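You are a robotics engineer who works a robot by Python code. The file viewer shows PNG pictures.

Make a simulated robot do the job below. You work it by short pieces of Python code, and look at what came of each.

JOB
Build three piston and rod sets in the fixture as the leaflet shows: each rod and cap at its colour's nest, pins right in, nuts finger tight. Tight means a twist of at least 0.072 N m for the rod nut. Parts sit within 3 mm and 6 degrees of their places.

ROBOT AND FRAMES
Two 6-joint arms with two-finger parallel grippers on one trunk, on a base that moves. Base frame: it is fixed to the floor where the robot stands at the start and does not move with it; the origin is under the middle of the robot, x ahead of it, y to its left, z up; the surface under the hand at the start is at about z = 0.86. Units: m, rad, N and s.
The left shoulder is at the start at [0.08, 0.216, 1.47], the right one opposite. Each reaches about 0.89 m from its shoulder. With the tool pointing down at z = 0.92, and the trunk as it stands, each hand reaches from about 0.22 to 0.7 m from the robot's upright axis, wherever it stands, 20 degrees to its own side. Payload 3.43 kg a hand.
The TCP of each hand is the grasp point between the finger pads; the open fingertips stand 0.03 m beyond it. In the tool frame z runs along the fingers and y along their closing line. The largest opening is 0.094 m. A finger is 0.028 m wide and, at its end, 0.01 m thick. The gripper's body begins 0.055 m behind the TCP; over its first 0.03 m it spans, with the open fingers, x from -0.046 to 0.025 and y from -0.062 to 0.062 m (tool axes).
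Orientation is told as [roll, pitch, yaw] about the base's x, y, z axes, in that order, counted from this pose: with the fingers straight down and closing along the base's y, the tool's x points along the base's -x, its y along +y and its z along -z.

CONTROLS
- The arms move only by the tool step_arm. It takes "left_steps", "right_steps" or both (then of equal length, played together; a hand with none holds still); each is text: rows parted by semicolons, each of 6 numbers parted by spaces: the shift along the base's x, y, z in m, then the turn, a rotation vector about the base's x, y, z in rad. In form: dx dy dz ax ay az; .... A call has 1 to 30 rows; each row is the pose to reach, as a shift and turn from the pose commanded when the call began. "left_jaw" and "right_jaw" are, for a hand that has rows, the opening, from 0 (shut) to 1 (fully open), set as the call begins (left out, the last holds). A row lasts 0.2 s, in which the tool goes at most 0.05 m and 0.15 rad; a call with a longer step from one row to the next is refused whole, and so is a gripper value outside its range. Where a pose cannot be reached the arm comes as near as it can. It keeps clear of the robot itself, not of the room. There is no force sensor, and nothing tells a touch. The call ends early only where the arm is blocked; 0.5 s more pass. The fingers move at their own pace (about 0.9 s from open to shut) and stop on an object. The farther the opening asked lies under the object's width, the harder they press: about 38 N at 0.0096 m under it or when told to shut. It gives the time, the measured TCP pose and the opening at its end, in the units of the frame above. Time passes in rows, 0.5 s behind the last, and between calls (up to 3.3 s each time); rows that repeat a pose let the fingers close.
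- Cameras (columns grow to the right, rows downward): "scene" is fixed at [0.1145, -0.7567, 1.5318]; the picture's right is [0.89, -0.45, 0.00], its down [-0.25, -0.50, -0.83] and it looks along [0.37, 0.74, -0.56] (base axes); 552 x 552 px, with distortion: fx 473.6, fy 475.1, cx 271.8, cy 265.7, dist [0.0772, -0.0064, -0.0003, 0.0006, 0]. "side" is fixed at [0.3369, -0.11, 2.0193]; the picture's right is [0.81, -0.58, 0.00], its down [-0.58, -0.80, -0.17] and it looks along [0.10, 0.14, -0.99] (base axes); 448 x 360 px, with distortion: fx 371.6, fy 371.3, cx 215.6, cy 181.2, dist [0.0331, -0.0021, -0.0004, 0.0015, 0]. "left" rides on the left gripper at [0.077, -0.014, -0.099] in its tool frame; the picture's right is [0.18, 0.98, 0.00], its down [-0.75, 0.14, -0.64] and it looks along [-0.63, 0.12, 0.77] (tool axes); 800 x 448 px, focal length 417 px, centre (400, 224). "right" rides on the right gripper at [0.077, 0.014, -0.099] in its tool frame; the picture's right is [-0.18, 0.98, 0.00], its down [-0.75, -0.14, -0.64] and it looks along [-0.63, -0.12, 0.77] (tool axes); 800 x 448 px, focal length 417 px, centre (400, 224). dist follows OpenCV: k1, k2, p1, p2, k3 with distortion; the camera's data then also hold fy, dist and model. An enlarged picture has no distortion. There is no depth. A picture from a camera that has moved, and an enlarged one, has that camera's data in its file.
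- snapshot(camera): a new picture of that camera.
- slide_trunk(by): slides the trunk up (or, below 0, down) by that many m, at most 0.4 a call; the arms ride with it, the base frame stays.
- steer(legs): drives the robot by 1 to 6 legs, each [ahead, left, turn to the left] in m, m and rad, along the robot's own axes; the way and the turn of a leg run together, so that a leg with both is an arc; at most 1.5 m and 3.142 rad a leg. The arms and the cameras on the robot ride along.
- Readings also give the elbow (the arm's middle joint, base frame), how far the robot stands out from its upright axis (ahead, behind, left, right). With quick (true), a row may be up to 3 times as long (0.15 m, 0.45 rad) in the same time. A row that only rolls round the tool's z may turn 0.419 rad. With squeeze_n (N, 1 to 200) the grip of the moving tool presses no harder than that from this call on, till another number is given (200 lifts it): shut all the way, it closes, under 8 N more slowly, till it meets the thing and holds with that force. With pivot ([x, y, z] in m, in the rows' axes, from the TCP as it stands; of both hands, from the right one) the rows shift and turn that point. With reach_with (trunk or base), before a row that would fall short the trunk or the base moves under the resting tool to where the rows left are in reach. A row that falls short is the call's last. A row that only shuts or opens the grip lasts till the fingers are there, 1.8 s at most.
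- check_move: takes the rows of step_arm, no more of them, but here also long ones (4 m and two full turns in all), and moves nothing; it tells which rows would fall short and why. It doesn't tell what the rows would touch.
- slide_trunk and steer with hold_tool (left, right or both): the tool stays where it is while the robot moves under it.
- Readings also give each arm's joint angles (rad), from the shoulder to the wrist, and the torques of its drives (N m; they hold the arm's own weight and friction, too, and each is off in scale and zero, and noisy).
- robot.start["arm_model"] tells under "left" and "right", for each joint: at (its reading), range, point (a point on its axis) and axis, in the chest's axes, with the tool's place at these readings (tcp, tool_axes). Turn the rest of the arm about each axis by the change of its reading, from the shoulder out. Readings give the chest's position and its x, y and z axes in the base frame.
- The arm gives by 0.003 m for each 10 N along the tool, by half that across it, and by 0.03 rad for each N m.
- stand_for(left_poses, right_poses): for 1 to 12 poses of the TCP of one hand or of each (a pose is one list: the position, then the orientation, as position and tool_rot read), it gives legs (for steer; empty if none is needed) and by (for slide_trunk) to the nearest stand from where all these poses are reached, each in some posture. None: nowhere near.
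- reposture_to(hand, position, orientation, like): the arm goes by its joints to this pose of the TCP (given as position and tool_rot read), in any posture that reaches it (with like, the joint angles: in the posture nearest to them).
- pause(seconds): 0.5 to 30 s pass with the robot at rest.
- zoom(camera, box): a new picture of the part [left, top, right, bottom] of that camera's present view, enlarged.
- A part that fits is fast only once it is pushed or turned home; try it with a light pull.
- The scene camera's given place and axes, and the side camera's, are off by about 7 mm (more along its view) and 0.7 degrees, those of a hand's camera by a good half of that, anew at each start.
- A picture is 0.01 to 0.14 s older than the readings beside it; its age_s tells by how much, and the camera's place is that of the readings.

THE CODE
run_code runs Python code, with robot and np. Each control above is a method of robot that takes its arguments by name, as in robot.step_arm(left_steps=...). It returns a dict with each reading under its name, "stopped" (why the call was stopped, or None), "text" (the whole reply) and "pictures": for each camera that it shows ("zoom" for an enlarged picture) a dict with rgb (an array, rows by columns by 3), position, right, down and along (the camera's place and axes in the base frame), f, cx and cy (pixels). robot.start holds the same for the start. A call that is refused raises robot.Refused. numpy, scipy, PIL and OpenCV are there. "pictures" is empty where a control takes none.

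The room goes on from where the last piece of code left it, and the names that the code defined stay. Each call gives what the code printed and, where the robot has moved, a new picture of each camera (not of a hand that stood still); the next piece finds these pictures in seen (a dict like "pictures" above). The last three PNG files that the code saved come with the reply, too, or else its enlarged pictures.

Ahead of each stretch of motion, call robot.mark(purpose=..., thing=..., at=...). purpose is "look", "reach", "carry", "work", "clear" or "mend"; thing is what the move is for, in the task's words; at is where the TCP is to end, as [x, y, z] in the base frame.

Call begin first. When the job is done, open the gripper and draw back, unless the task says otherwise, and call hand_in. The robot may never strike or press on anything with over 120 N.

Request:
begin()

```text
The code runs in /workdir/runs/start0.
time_s: 0.0
left_position: [0.5259, 0.079, 0.9996]
left_tool_rot: [0.0, 0.001, 0.0]
left_width: 0.094
left_joint angles: [-0.298, 0.333, 0.0, 1.562, 0.0, -1.894, 0.298]
left_joint torques: [-0.96, 14.01, 3.09, 7.56, -0.18, 0.16, -0.08]
left_elbow: [0.2267, 0.1705, 1.1388]
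right_position: [0.389, -0.2479, 0.9999]
right_tool_rot: [0.0, 0.0, 0.002]
right_width: 0.0942
right_joint angles: [0.105, -0.086, 0.0, 2.089, 0.0, -2.004, -0.105]
right_joint torques: [0.36, 6.59, -0.09, 5.25, -0.01, 0.03, 0.05]
right_elbow: [0.0895, -0.2165, 1.1068]
trunk travel left (down, up): [-0.801, 0.039]
robot x, y, heading: [-0.0042, 0.0006, -0.003]
stands out: [0.573, 0.332, 0.304, 0.31]
chest position: [0.0004, -0.0003, 1.4689]
chest axes: [[1.0, 0.0, -0.0002], [0.0, 1.0, 0.0], [0.0002, 0.0, 1.0]]
at 0 s; pictures: scene, right, left, side
```

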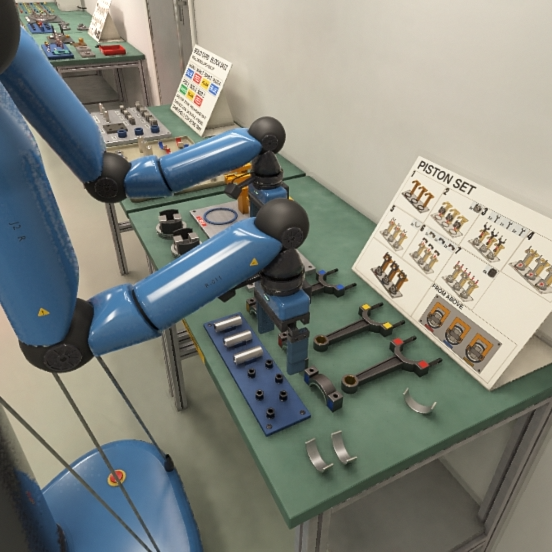

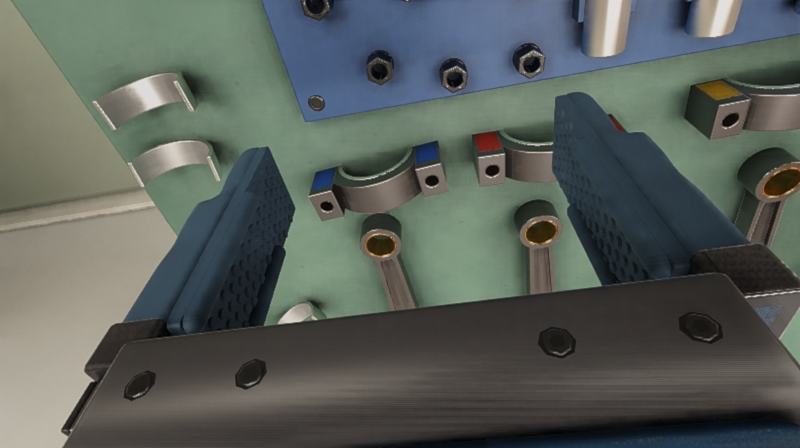

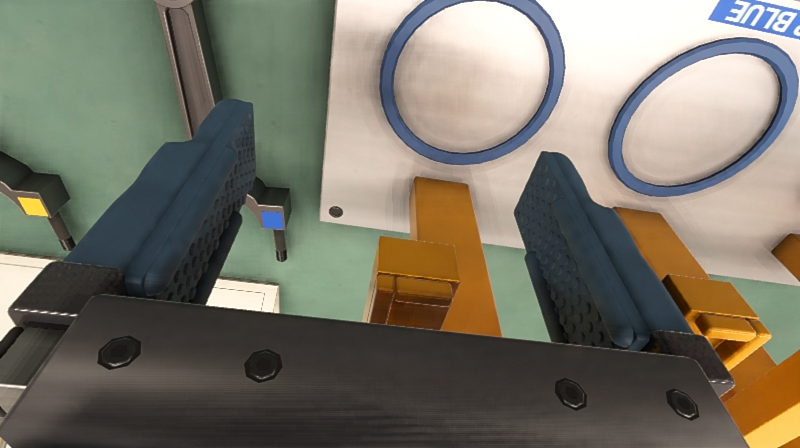

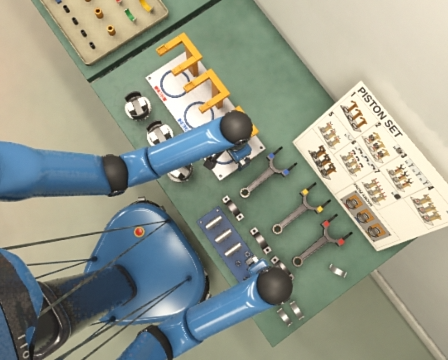

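```python
import numpy as np, cv2
from PIL import Image
print(robot.start.keys())
print(robot.start['arm_model'])
def save(p,name):
    Image.fromarray(np.asarray(p['rgb']).astype(np.uint8)).save(name)
z=robot.zoom(camera='scene',box=[345,150,552,395]); 
print(z.keys(), z['pictures']['zoom'].keys(), z['pictures']['zoom']['rgb'].shape)
z=robot.zoom(camera='side',box=[290,75,448,255]); 
```

```text
dict_keys(['stopped', 'text', 'time_s', 'left_position', 'left_tool_rot', 'left_width', 'left_joint angles', 'left_joint torques', 'left_elbow', 'right_position', 'right_tool_rot', 'right_width', 'right_joint angles', 'right_joint torques', 'right_elbow', 'trunk travel left (down, up)', 'robot x, y, heading', 'stands out', 'chest position', 'chest axes', 'pictures', 'arm_model'])
{'left': {'at': [-0.29793, 0.33266, 0.0, 1.56224, 0.00052, -1.89455, 0.29845], 'range': [[-1.8675, 1.8675], [-1.15192, 2.16421], [0.0, 0.0], [0.03491, 2.56563], [-2.86234, 2.86234], [-2.00713, 2.00713], [-3.00197, 3.00197]], 'point': [[0.0797, 0.2157, 0.1021], [0.0797, 0.2157, 0.0002], [0.1137, 0.2053, -0.1025], [0.2264, 0.1707, -0.3302], [0.3297, 0.1389, -0.3329], [0.5254, 0.0788, -0.2641], [0.5254, 0.0788, -0.3341]], 'axis': [[-0.0002, 0.0, 1.0], [-0.2936, -0.9559, 0.0], [0.0, 0.0, 0.0], [-0.2936, -0.9559, 0.0], [-0.9061, 0.2783, -0.3187], [-0.2938, -0.9559, 0.0005], [-0.0005, 0.0007, 1.0]], 'slides': [False, False, False, False, False, False, False], 'tcp': [0.5255, 0.0787, -0.4691], 'tool_axes': [[-1.0, -0.0003, -0.0005], [-0.0003, 1.0, -0.0007], [0.0005, -0.0007, -1.0]]}, 'right': {'at': [0.10472, -0.085, 0.0, 2.08898, -0.00017, -2.00346, -0.10507], 'range': [[-1.8675, 1.8675], [-1.15192, 2.16421], [0.0, 0.0], [0.03491, 2.56563], [-2.86234, 2.86234], [-2.00713, 2.00713], [-3.00197, 3.00197]], 'point':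 [[0.0797, -0.2156, 0.1021], [0.0797, -0.2156, 0.0002], [0.0706, -0.2146, -0.1081], [0.0858, -0.2162, -0.364], [0.193, -0.2275, -0.355], [0.3879, -0.248, -0.2643], [0.388, -0.248, -0.3343]], 'axis': [[0.0002, 0.0, -1.0], [-0.1046, -0.9945, 0.0], [0.0, 0.0, 0.0], [-0.1046, -0.9945, 0.0], [0.9026, -0.0949, 0.4198], [-0.1047, -0.9945, 0.0002], [0.0005, -0.0002, -1.0]], 'slides': [False, False, False, False, False, False, False], 'tcp': [0.388, -0.2481, -0.4693], 'tool_axes': [[-1.0, -0.0002, -0.0005], [-0.0002, 1.0, -0.0002], [0.0005, -0.0002, -1.0]]}}
dict_keys(['stopped', 'text', '2.28 times; it has an f, cx and cy of its own', 'pictures']) dict_keys(['position', 'right', 'down', 'along', 'f', 'cx', 'cy', 'age_s', 'rgb']) (552, 552, 3)
at 0 s; pictures: 002_zoom.png, 003_zoom.png
```

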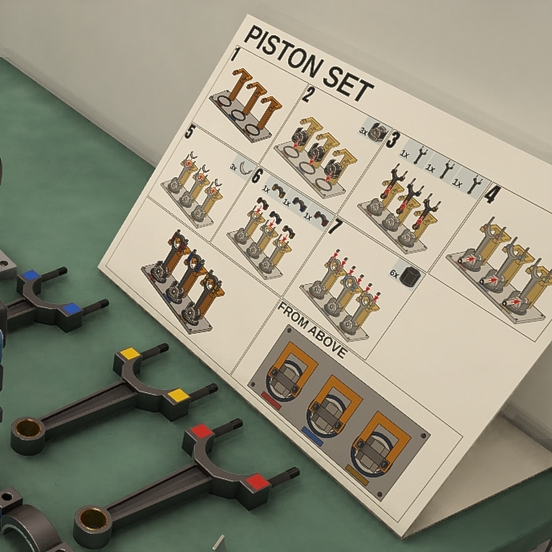

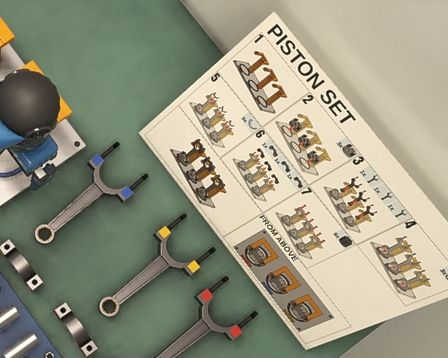

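```python
def Z(cam,box,name=None,scale=None):
    z=robot.zoom(camera=cam,box=box)['pictures']['zoom']
    if name: save(z,name)
    return z
a=Z('scene',[395,160,487,252]);b=Z('scene',[460,185,552,277]);c=Z('scene',[365,205,457,297]);d=Z('scene',[420,225,512,317]);e=Z('scene',[410,280,502,372]);f=Z('scene',[492,205,552,305])
def up(im,s): return cv2.resize(im,None,fx=s,fy=s,interpolation=cv2.INTER_CUBIC)
Image.fromarray(up(np.hstack([a['rgb'],b['rgb']]),1.5)).save('a.png')
Image.fromarray(up(np.hstack([c['rgb'],d['rgb']]),1.5)).save('b.png')
Image.fromarray(up(np.hstack([e['rgb'],f['rgb']]),1.5)).save('c.png')
```

```text
at 0 s; pictures: a.png, b.png, c.png
```

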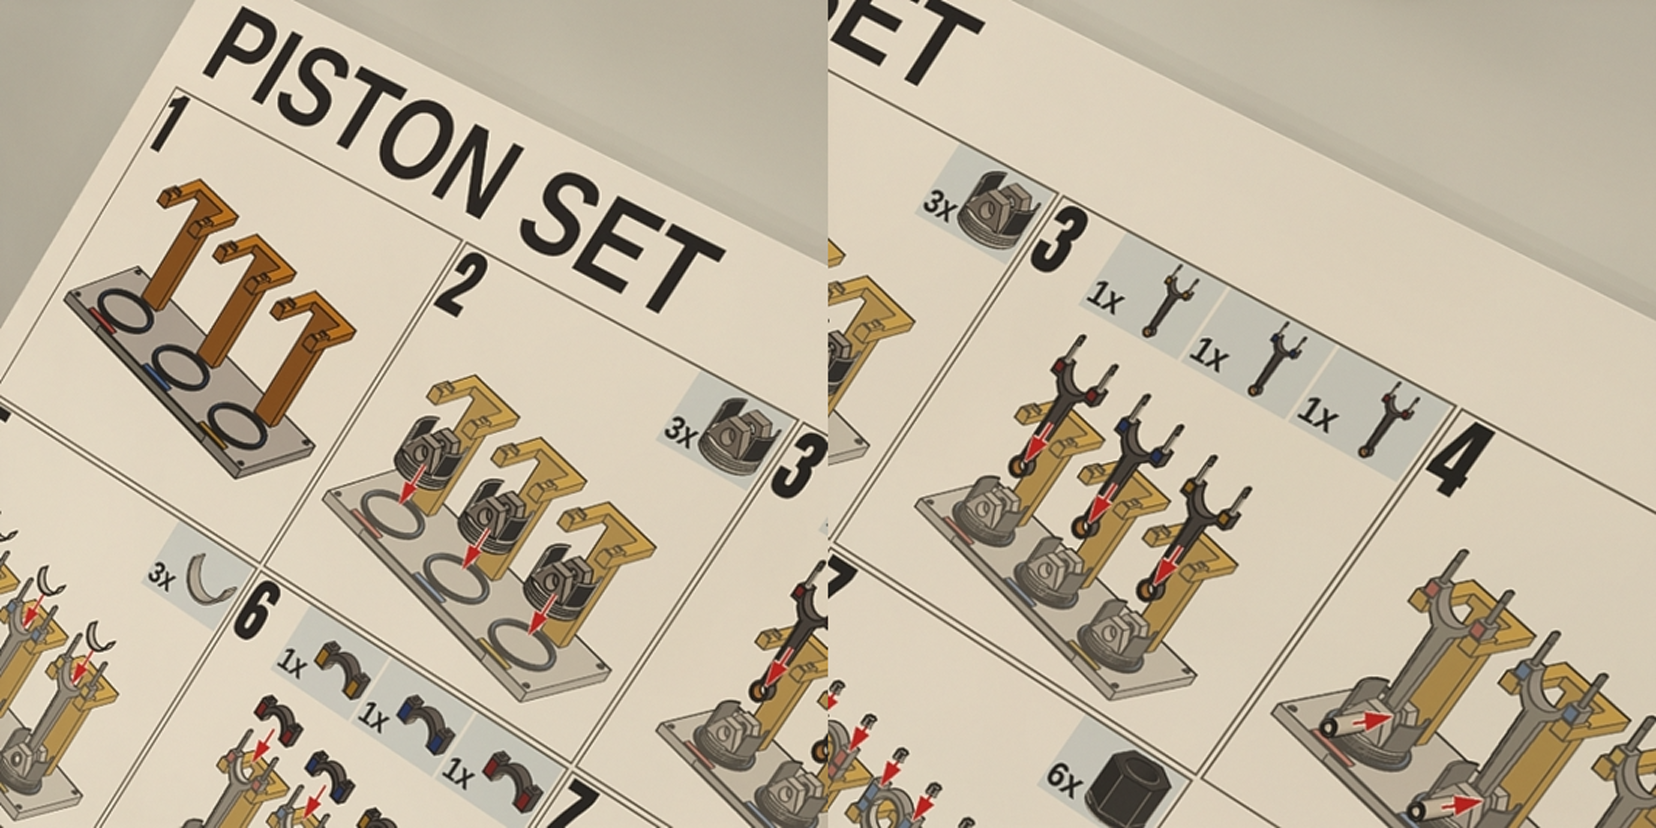

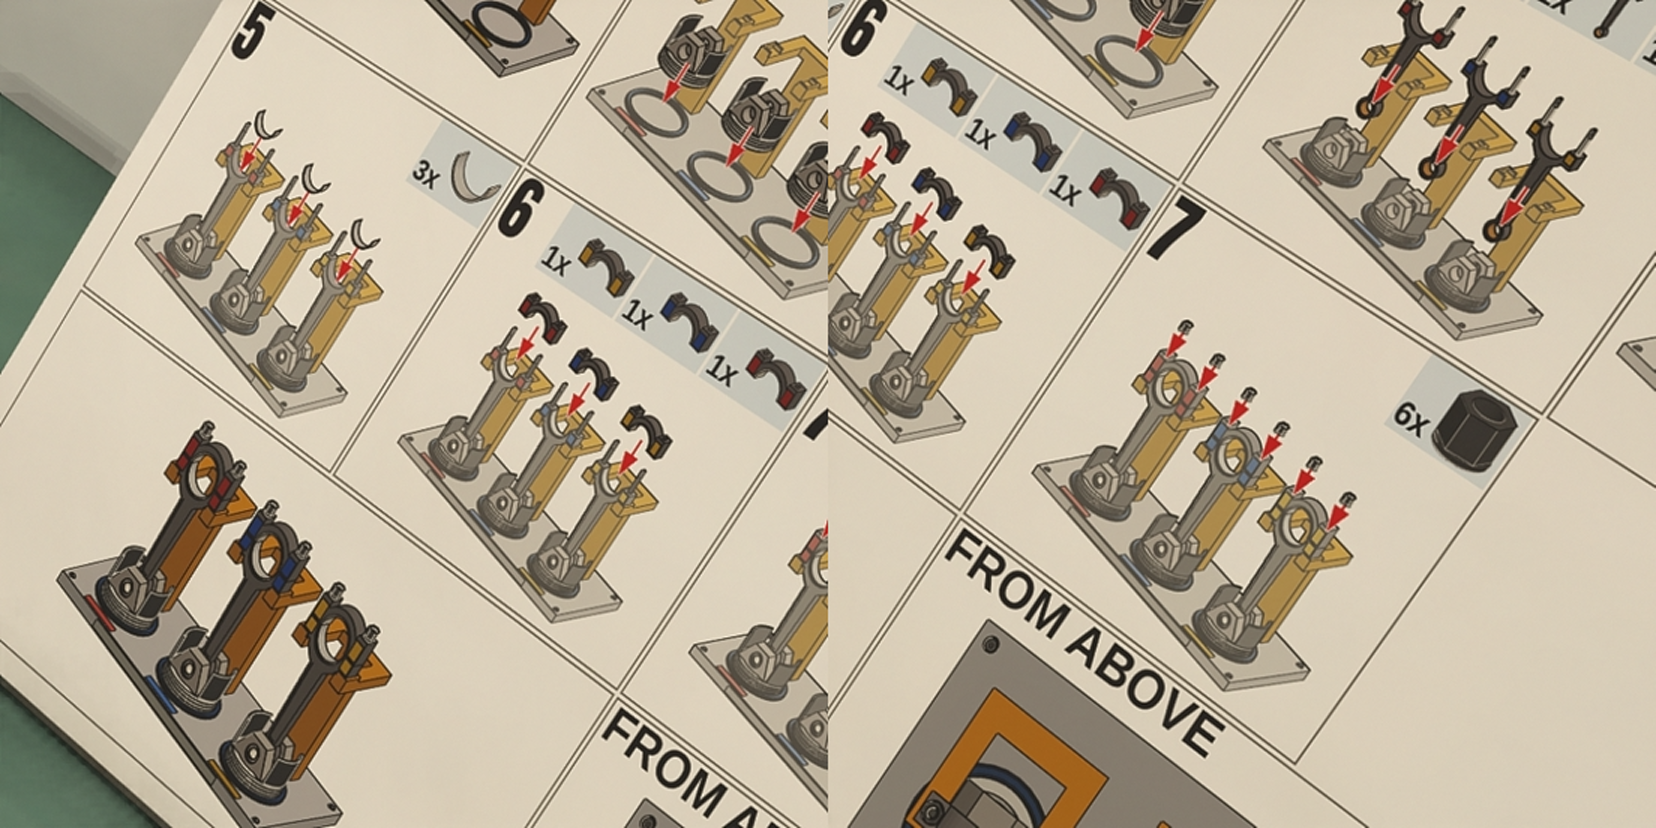

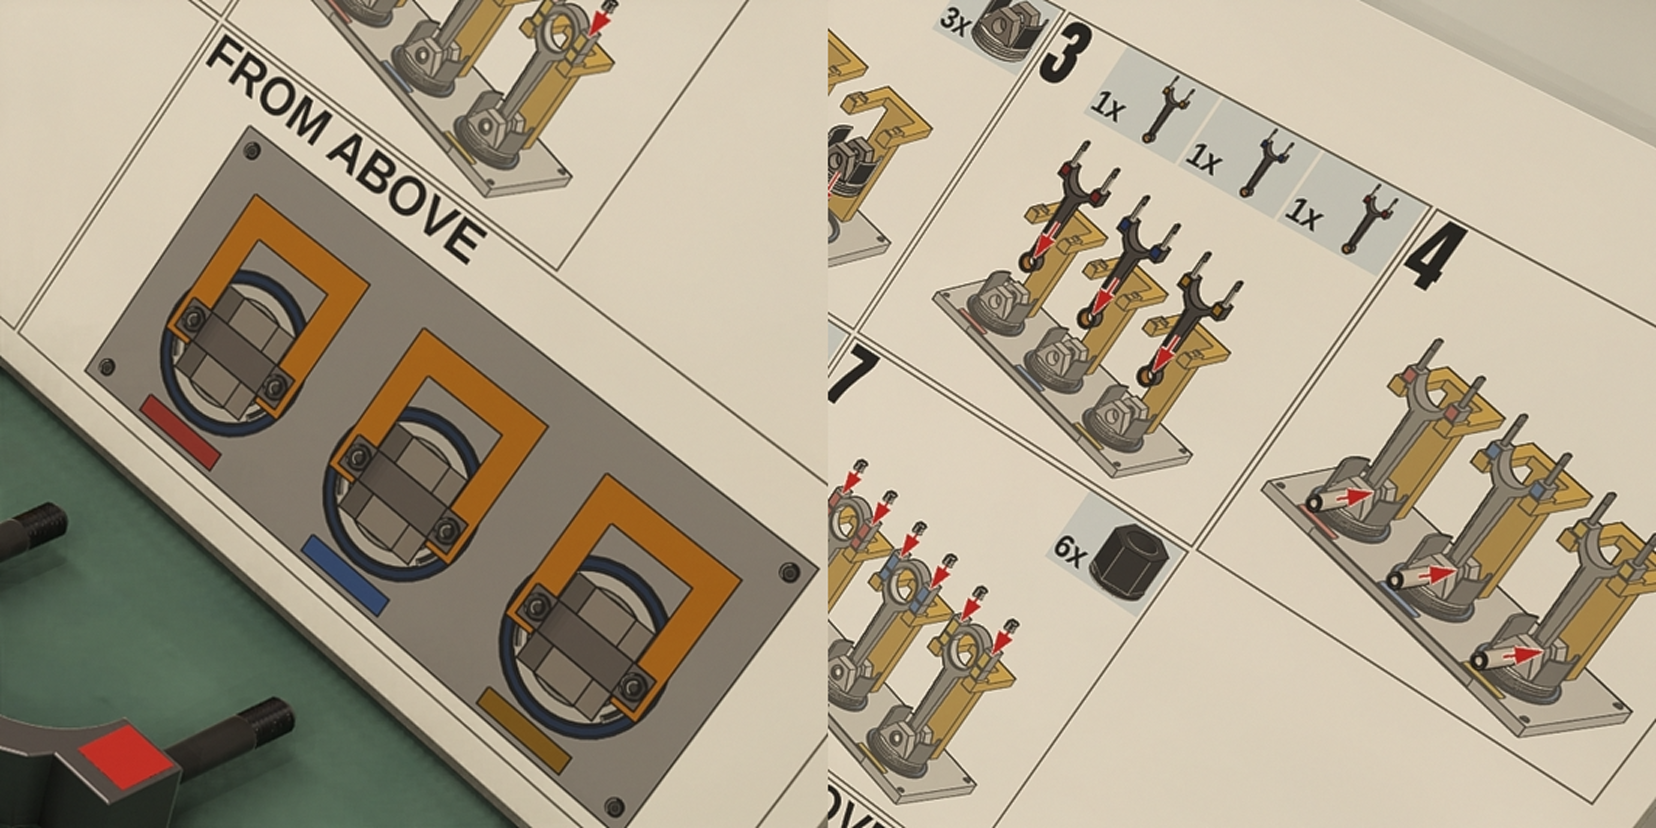

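```python
a=Z('side',[115,25,245,130]);b=Z('side',[140,100,290,220]);c=Z('side',[185,185,315,290]);d=Z('side',[235,135,365,240]);e=Z('side',[235,230,365,335])
for q in (a,b,c,d,e): print(q['rgb'].shape)
def cat(ims,s=1.5):
    h=max(i.shape[0] for i in ims)
    return up(np.hstack([np.pad(i,((0,h-i.shape[0]),(0,0),(0,0))) for i in ims]),s)
Image.fromarray(cat([a['rgb'],b['rgb']],2)).save('a.png')
Image.fromarray(cat([c['rgb'],d['rgb']],2)).save('b.png')
f=Z('scene',[190,290,450,490])
Image.fromarray(cat([e['rgb'],f['rgb']],2)).save('c.png')
```

```text
(358, 448, 3)
(358, 448, 3)
(358, 448, 3)
(358, 448, 3)
(358, 448, 3)
at 0 s; pictures: a.png, b.png, c.png
```

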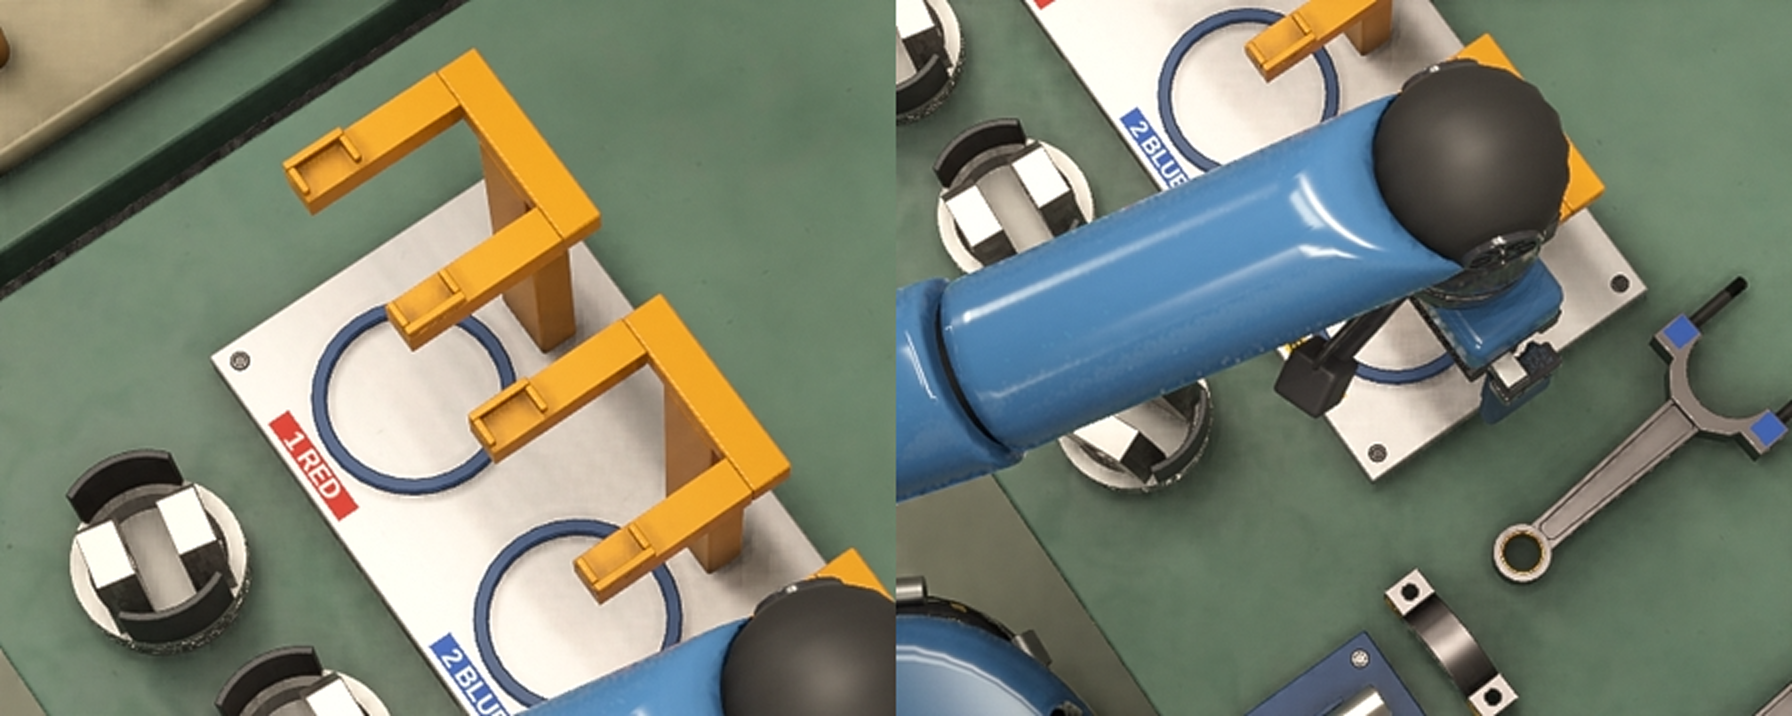

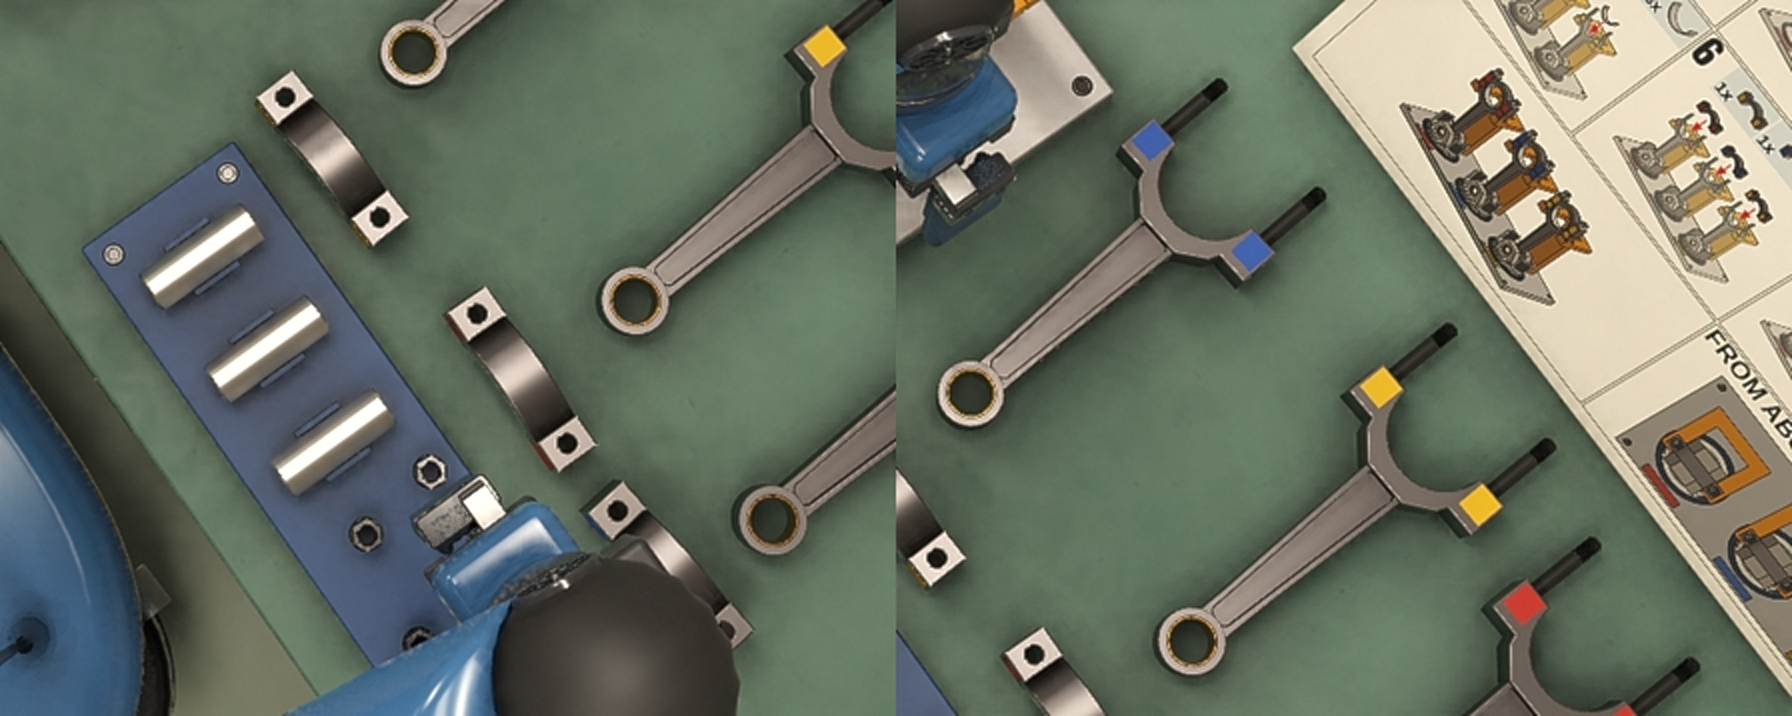

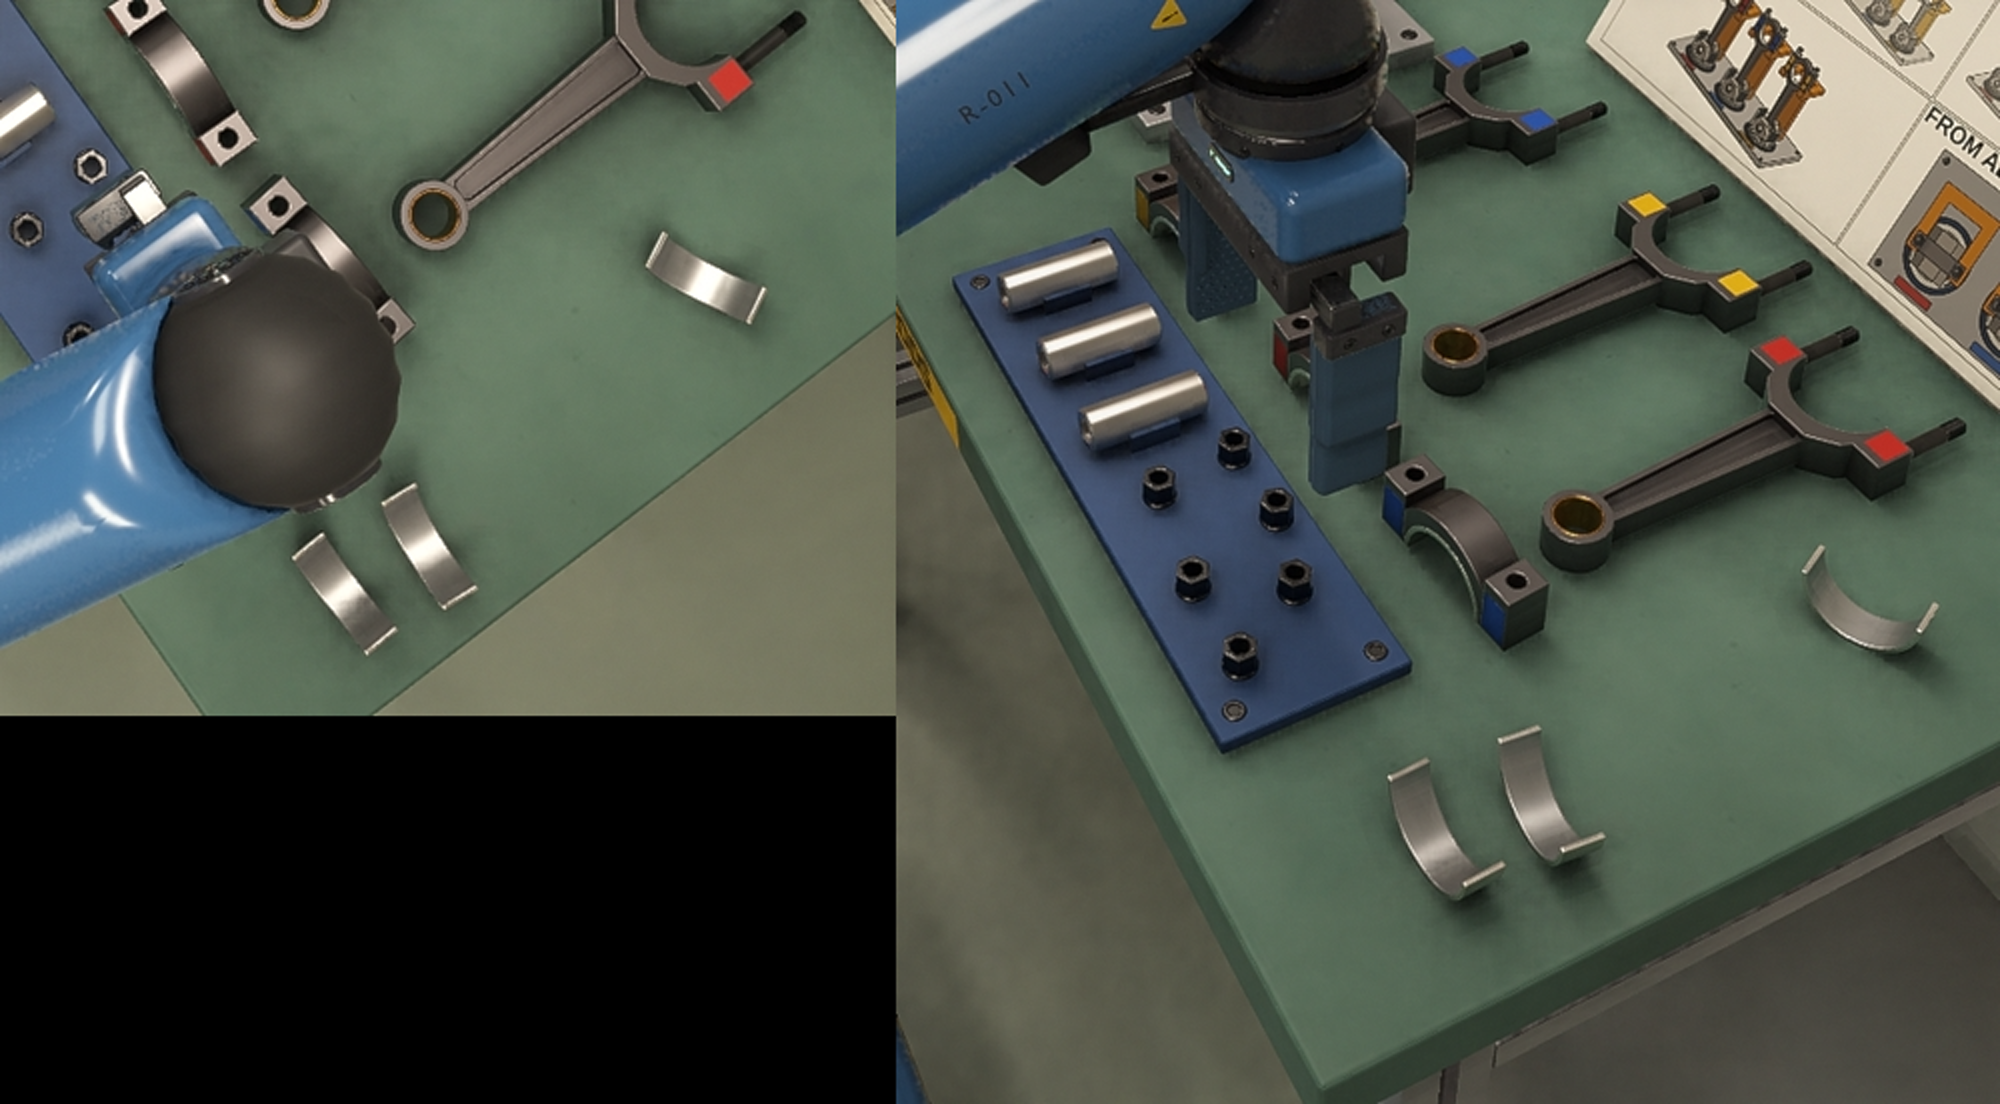

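```python
a=Z('scene',[145,190,237,282]);b=Z('scene',[205,135,297,227]);c=Z('side',[115,80,190,140]);d=Z('side',[148,25,223,85])
Image.fromarray(cat([a['rgb'],b['rgb']],1.7)).save('a.png')
Image.fromarray(cat([c['rgb'],d['rgb']],2)).save('b.png')
e=Z('left',[330,200,530,340]); f=Z('left',[600,190,800,400])
Image.fromarray(cat([e['rgb'],f['rgb']],1.2)).save('c.png')
for k,v in robot.start['pictures'].items(): print(k,{kk:vv for kk,vv in v.items() if kk!='rgb'})
print({kk:vv for kk,vv in a.items() if kk!='rgb'})
print({kk:vv for kk,vv in e.items() if kk!='rgb'},e['rgb'].shape)
```

```text
scene {'position': array([ 0.1145, -0.7567,  1.5318]), 'right': array([ 0.8926, -0.4508,  0.    ]), 'down': array([-0.2541, -0.5031, -0.826 ]), 'along': array([ 0.3724,  0.7373, -0.5636]), 'f': 473.6, 'cx': 271.8, 'cy': 265.7, 'fy': 475.1, 'dist': array([ 0.0772, -0.0064, -0.0003,  0.0006,  0.    ]), 'model': 'radial', 'age_s': 0.106}
right {'position': array([ 0.3098, -0.2321,  1.098 ]), 'right': array([ 0.1842,  0.9828, -0.0014]), 'down': array([ 0.7535, -0.1404,  0.6423]), 'along': array([ 0.6311, -0.1194, -0.7664]), 'f': 416.9, 'cx': 400.0, 'cy': 224.0, 'age_s': 0.117}
left {'position': array([0.4512, 0.0643, 1.0995]), 'right': array([-0.1832,  0.9831,  0.    ]), 'down': array([0.7545, 0.1405, 0.6411]), 'along': array([ 0.6302,  0.1174, -0.7674]), 'f': 416.9, 'cx': 400.0, 'cy': 224.0, 'age_s': 0.125}
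side {'position': array([ 0.3369, -0.11  ,  2.0193]), 'right': array([ 0.8119, -0.5838,  0.    ]), 'down': array([-0.5755, -0.8005, -0.1675]), 'along': array([ 0.0978,  0.136 , -0.9859]), 'f': 371.6, 'cx': 215.6, 'cy': 181.2, 'fy': 371.3, 'dist': array([ 0.0331, -0.0021, -0.0004,  0.0015,  0.    ]), 'model': 'radial', 'age_s': 0.11}
{'position': array([ 0.1145, -0.7567,  1.5318]), 'right': array([ 0.8926, -0.4508,  0.    ]), 'down': array([-0.2541, -0.5031, -0.826 ]), 'along': array([ 0.3724,  0.7373, -0.5636]), 'f': 2855.9, 'cx': 761.1, 'cy': 454.0, 'age_s': 0.106}
{'position': array([0.4512, 0.0643, 1.0995]), 'right': array([-0.1832,  0.9831,  0.    ]), 'down': array([0.7545, 0.1405, 0.6411]), 'along': array([ 0.6302,  0.1174, -0.7674]), 'f': 1334.0, 'cx': 304.0, 'cy': 76.8, 'age_s': 0.125} (448, 800, 3)
at 0 s; pictures: a.png, b.png, c.png
```

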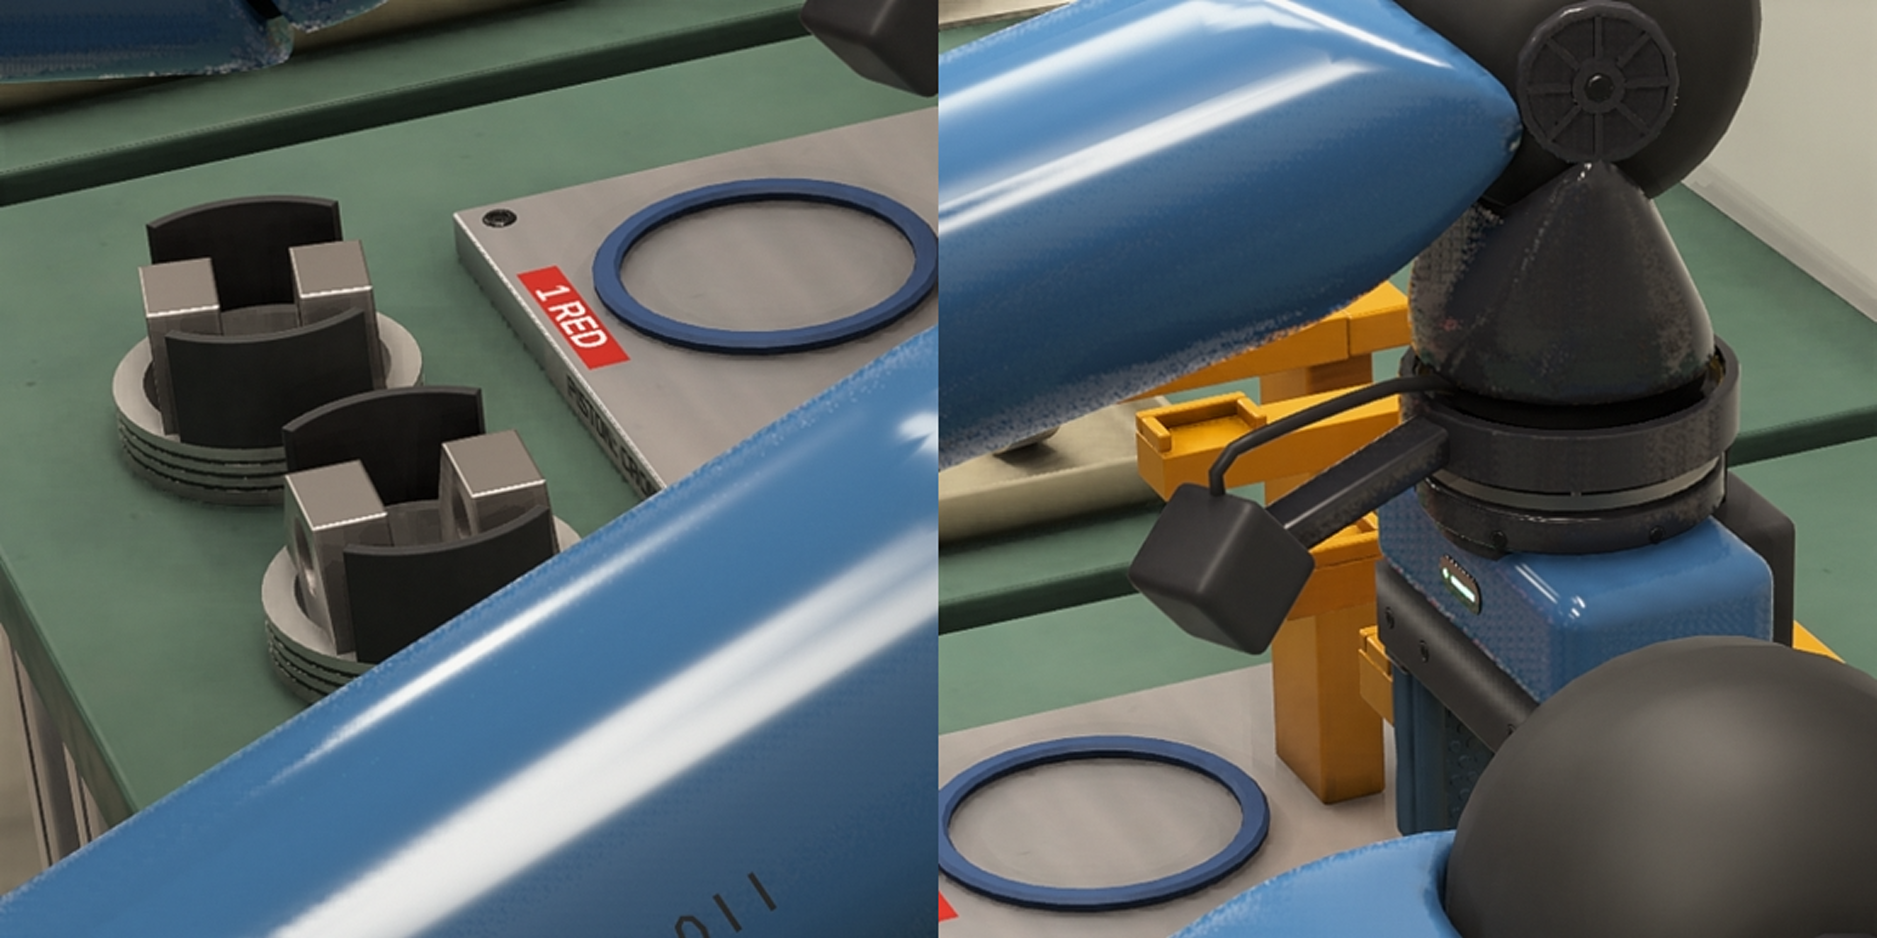

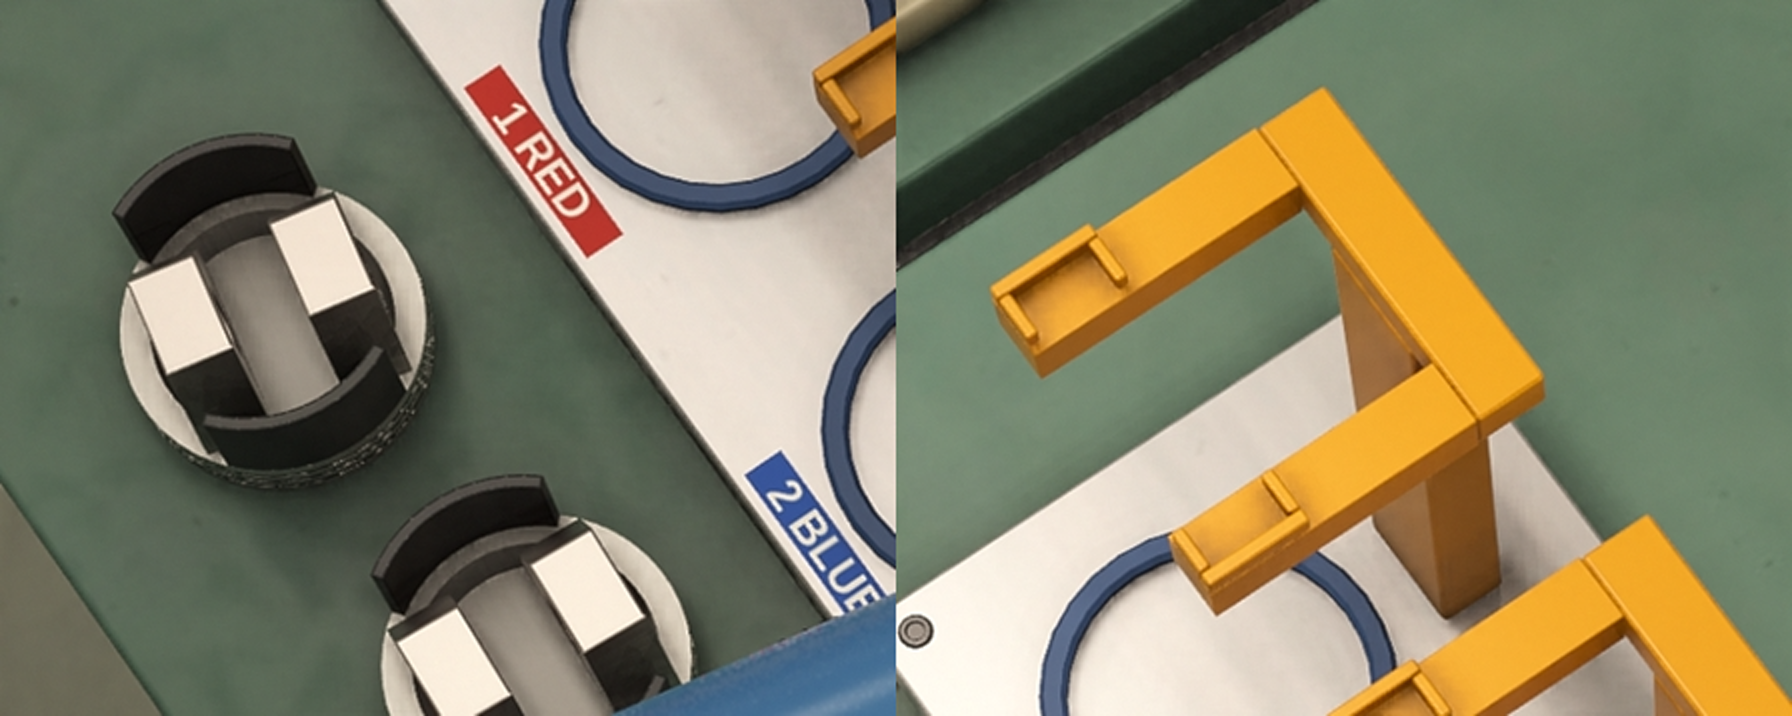

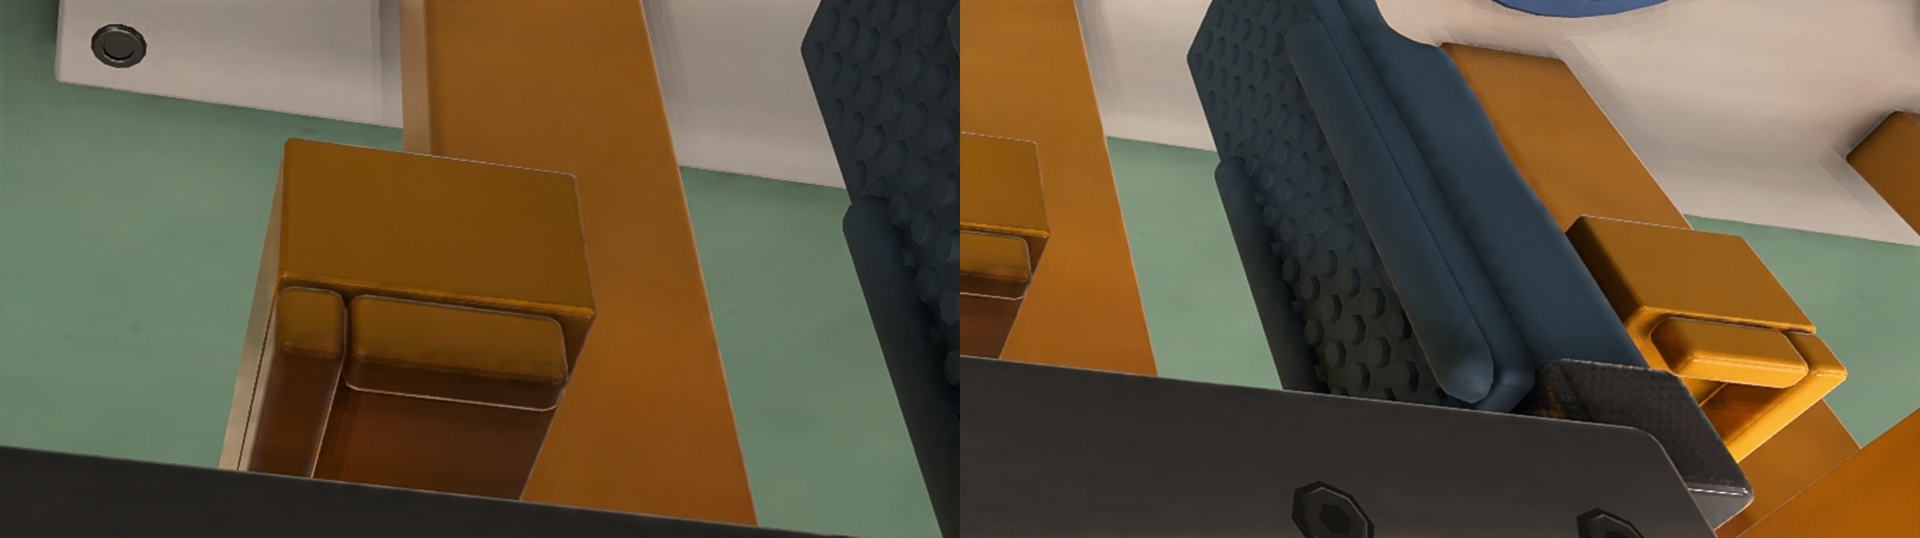

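```python
lib = r'''
import numpy as np, cv2, pickle
from PIL import Image
from scipy.spatial.transform import Rotation as Rot
from scipy.optimize import least_squares
np.set_printoptions(precision=4,suppress=True,linewidth=160)
R0=np.diag([-1.,1.,-1.])
def rpy2R(r): return Rot.from_euler('xyz',r).as_matrix()@R0
def R2rpy(R): return Rot.from_matrix(R@R0.T).as_euler('xyz')
def rv(v): return Rot.from_rotvec(np.array(v,float)).as_matrix()
def logR(R): return Rot.from_matrix(R).as_rotvec()
def ortho(M):
    u,_,vt=np.linalg.svd(M); return u@vt
SIZE={'scene':(552,552),'side':(448,360),'left':(800,448),'right':(800,448)}
F0={'scene':473.6,'side':371.6,'left':416.9,'right':416.9}
def hires(robot,cam,box=None,s=6):
    W,H=SIZE[cam]
    if box is None: box=[0,0,W,H]
    l,t,r,b=box; tw,th=W/s,H/s
    nx=max(1,int(np.ceil((r-l-tw)/(tw*0.85)))+1); ny=max(1,int(np.ceil((b-t-th)/(th*0.85)))+1)
    xs=np.linspace(l,max(l,r-tw),nx); ys=np.linspace(t,max(t,b-th),ny)
    tiles=[]
    for y in ys:
        for x in xs:
            x=min(x,W-tw); y=min(y,H-th)
            tiles.append(robot.zoom(camera=cam,box=[float(x),float(y),float(x+tw),float(y+th)])['pictures']['zoom'])
    f=F0[cam]*s
    x0=min(-z['cx']/z['f'] for z in tiles); x1=max((z['rgb'].shape[1]-z['cx'])/z['f'] for z in tiles)
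    y0=min(-z['cy']/z['f'] for z in tiles); y1=max((z['rgb'].shape[0]-z['cy'])/z['f'] for z in tiles)
    w,h=int((x1-x0)*f+.5),int((y1-y0)*f+.5); cx,cy=-x0*f,-y0*f
    acc=np.zeros((h,w,3),np.float32); wt=np.zeros((h,w),np.float32)
    for z in tiles:
        k=f/z['f']; hh,ww=z['rgb'].shape[:2]
        M=np.array([[k,0,(0.5-z['cx'])*k+cx-0.5],[0,k,(0.5-z['cy'])*k+cy-0.5]])
        wx=np.minimum(np.arange(ww)+1,ww-np.arange(ww)); wy=np.minimum(np.arange(hh)+1,hh-np.arange(hh))
        m=np.minimum(np.outer(wy,wx)/900.,1).astype(np.float32)+1e-3
        mm=cv2.warpAffine(m,M,(w,h),flags=cv2.INTER_LINEAR)
        acc+=cv2.warpAffine(z['rgb'].astype(np.float32),M,(w,h),flags=cv2.INTER_CUBIC,borderMode=cv2.BORDER_REPLICATE)*mm[...,None]; wt+=mm
    z=tiles[0]
    out=dict(cam=cam,rgb=np.clip(acc/np.maximum(wt,1e-9)[...,None],0,255).astype(np.uint8),f=f,cx=cx,cy=cy,
             position=np.array(z['position']),Rc=ortho(np.stack([z['right'],z['down'],z['along']],1)))
    return out
def aspic(z,cam):
    return dict(cam=cam,rgb=np.asarray(z['rgb']).astype(np.uint8),f=z['f'],cx=z['cx'],cy=z['cy'],position=np.array(z['position']),Rc=ortho(np.stack([z['right'],z['down'],z['along']],1)))
CORR={c:np.zeros(6) for c in SIZE}   # in the camera's own axes: shift, turn
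def campose(p,corr=None):
    c=(corr or CORR)[p['cam']]
    return p['position']+p['Rc']@c[:3], p['Rc']@rv(c[3:6])
def proj(p,X,corr=None):
    o,R=campose(p,corr); q=(np.asarray(X,float)-o)@R
    return np.stack([p['cx']+p['f']*q[...,0]/q[...,2],p['cy']+p['f']*q[...,1]/q[...,2]],-1)
def ray(p,uv,corr=None):
    o,R=campose(p,corr); d=R@np.array([(uv[0]-p['cx'])/p['f'],(uv[1]-p['cy'])/p['f'],1.]); return o,d/np.linalg.norm(d)
def onz(p,uv,z):
    o,d=ray(p,uv); return o+d*(z-o[2])/d[2]
def onplane(p,uv,P,n):
    o,d=ray(p,uv); return o+d*((np.array(P)-o)@n)/(d@n)
def tri(obs):
    A=np.zeros((3,3));b=np.zeros(3); rs=[ray(p,uv) for p,uv in obs]
    for o,d in rs:
        M=np.eye(3)-np.outer(d,d);A+=M;b+=M@o
    X=np.linalg.solve(A,b)
    return X,[round(1000*np.linalg.norm(np.cross(X-o,d)),2) for o,d in rs]
def crop(p,c,half,s=1.,grid=0,gain=1.):
    """picture cut round pixel c, as a picture of its own"""
    hw,hh=(half,half) if np.isscalar(half) else half
    l,t=int(round(c[0]-hw)),int(round(c[1]-hh))
    M=np.array([[s,0,(0.5-l)*s-0.5],[0,s,(0.5-t)*s-0.5]])
    im=cv2.warpAffine(p['rgb'],M,(int(2*hw*s),int(2*hh*s)),flags=cv2.INTER_CUBIC)
    if gain!=1: im=(255*(im/255.)**(1/gain)).astype(np.uint8)
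    q=dict(p); q.update(rgb=im,f=p['f']*s,cx=(p['cx']-l)*s,cy=(p['cy']-t)*s)
    return q
def draw(p,polys=(),pts=(),col=(0,255,0),im=None):
    im=(p['rgb'] if im is None else im).copy()
    o,R=campose(p)
    for P in polys:
        P=np.asarray(P,float)
        if ((P-o)@R[:,2]).min()<0.01: continue
        uv=proj(p,P)-0.5
        cv2.polylines(im,[np.round(uv*16).astype(np.int32)],False,col,1,cv2.LINE_AA,4)
    for X in pts:
        u,v=proj(p,X)-0.5
        if abs(u)<1e4 and abs(v)<1e4: cv2.drawMarker(im,(int(round(u)),int(round(v))),(255,0,255),cv2.MARKER_CROSS,9,1)
    return im
def S(im,name='a.png'):
    if isinstance(im,dict): im=im['rgb']
    Image.fromarray(im).save(name)
def tile(ims,n):
    ims=[i['rgb'] if isinstance(i,dict) else i for i in ims]
    h=max(i.shape[0] for i in ims);w=max(i.shape[1] for i in ims)
    ims=[np.pad(i,((0,h-i.shape[0]),(0,w-i.shape[1]),(0,0))) for i in ims]
    while len(ims)%n: ims.append(np.zeros((h,w,3),np.uint8))
    return np.vstack([np.hstack(ims[i:i+n]) for i in range(0,len(ims),n)])
def circ(c,r,n=(0,0,1),k=64,a0=0,a1=2*np.pi):
    n=np.array(n,float);n/=np.linalg.norm(n)
    u=np.array([1.,0,0]) if abs(n[0])<0.8 else np.array([0,1.,0]); u=u-n*(u@n);u/=np.linalg.norm(u);v=np.cross(n,u)
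    a=np.linspace(a0,a1,k); return np.array(c)+r*(np.outer(np.cos(a),u)+np.outer(np.sin(a),v))
'''
open('lib.py','w').write(lib); exec(lib)
import time
t=time.time()
P={}
P['side0']=hires(robot,'side',[110,25,365,335],6); print(time.time()-t)
P['scene0']=hires(robot,'scene',[145,160,450,490],6); print(time.time()-t)
P['left0']=hires(robot,'left',None,2.5); P['right0']=hires(robot,'right',None,2.5); print(time.time()-t)
for k,v in P.items(): print(k,v['rgb'].shape,v['f'],v['cx'],v['cy'])
S(P['side0'],'a.png');S(P['scene0'],'b.png');S(P['right0'],'c.png')
```

```text
17.742531776428223
40.83271932601929
60.05629014968872
side0 (1852, 1527, 3) 2229.6000000000004 633.9433051000182 932.5395224040785
scene0 (1959, 1818, 3) 2841.6000000000004 757.5541879862621 631.4222487954138
left0 (1120, 2000, 3) 1042.25 1000.0479754365765 560.0268662444828
right0 (1120, 2000, 3) 1042.25 1000.0479754365765 560.0268662444828
at 0 s; pictures: a.png, b.png, c.png
```

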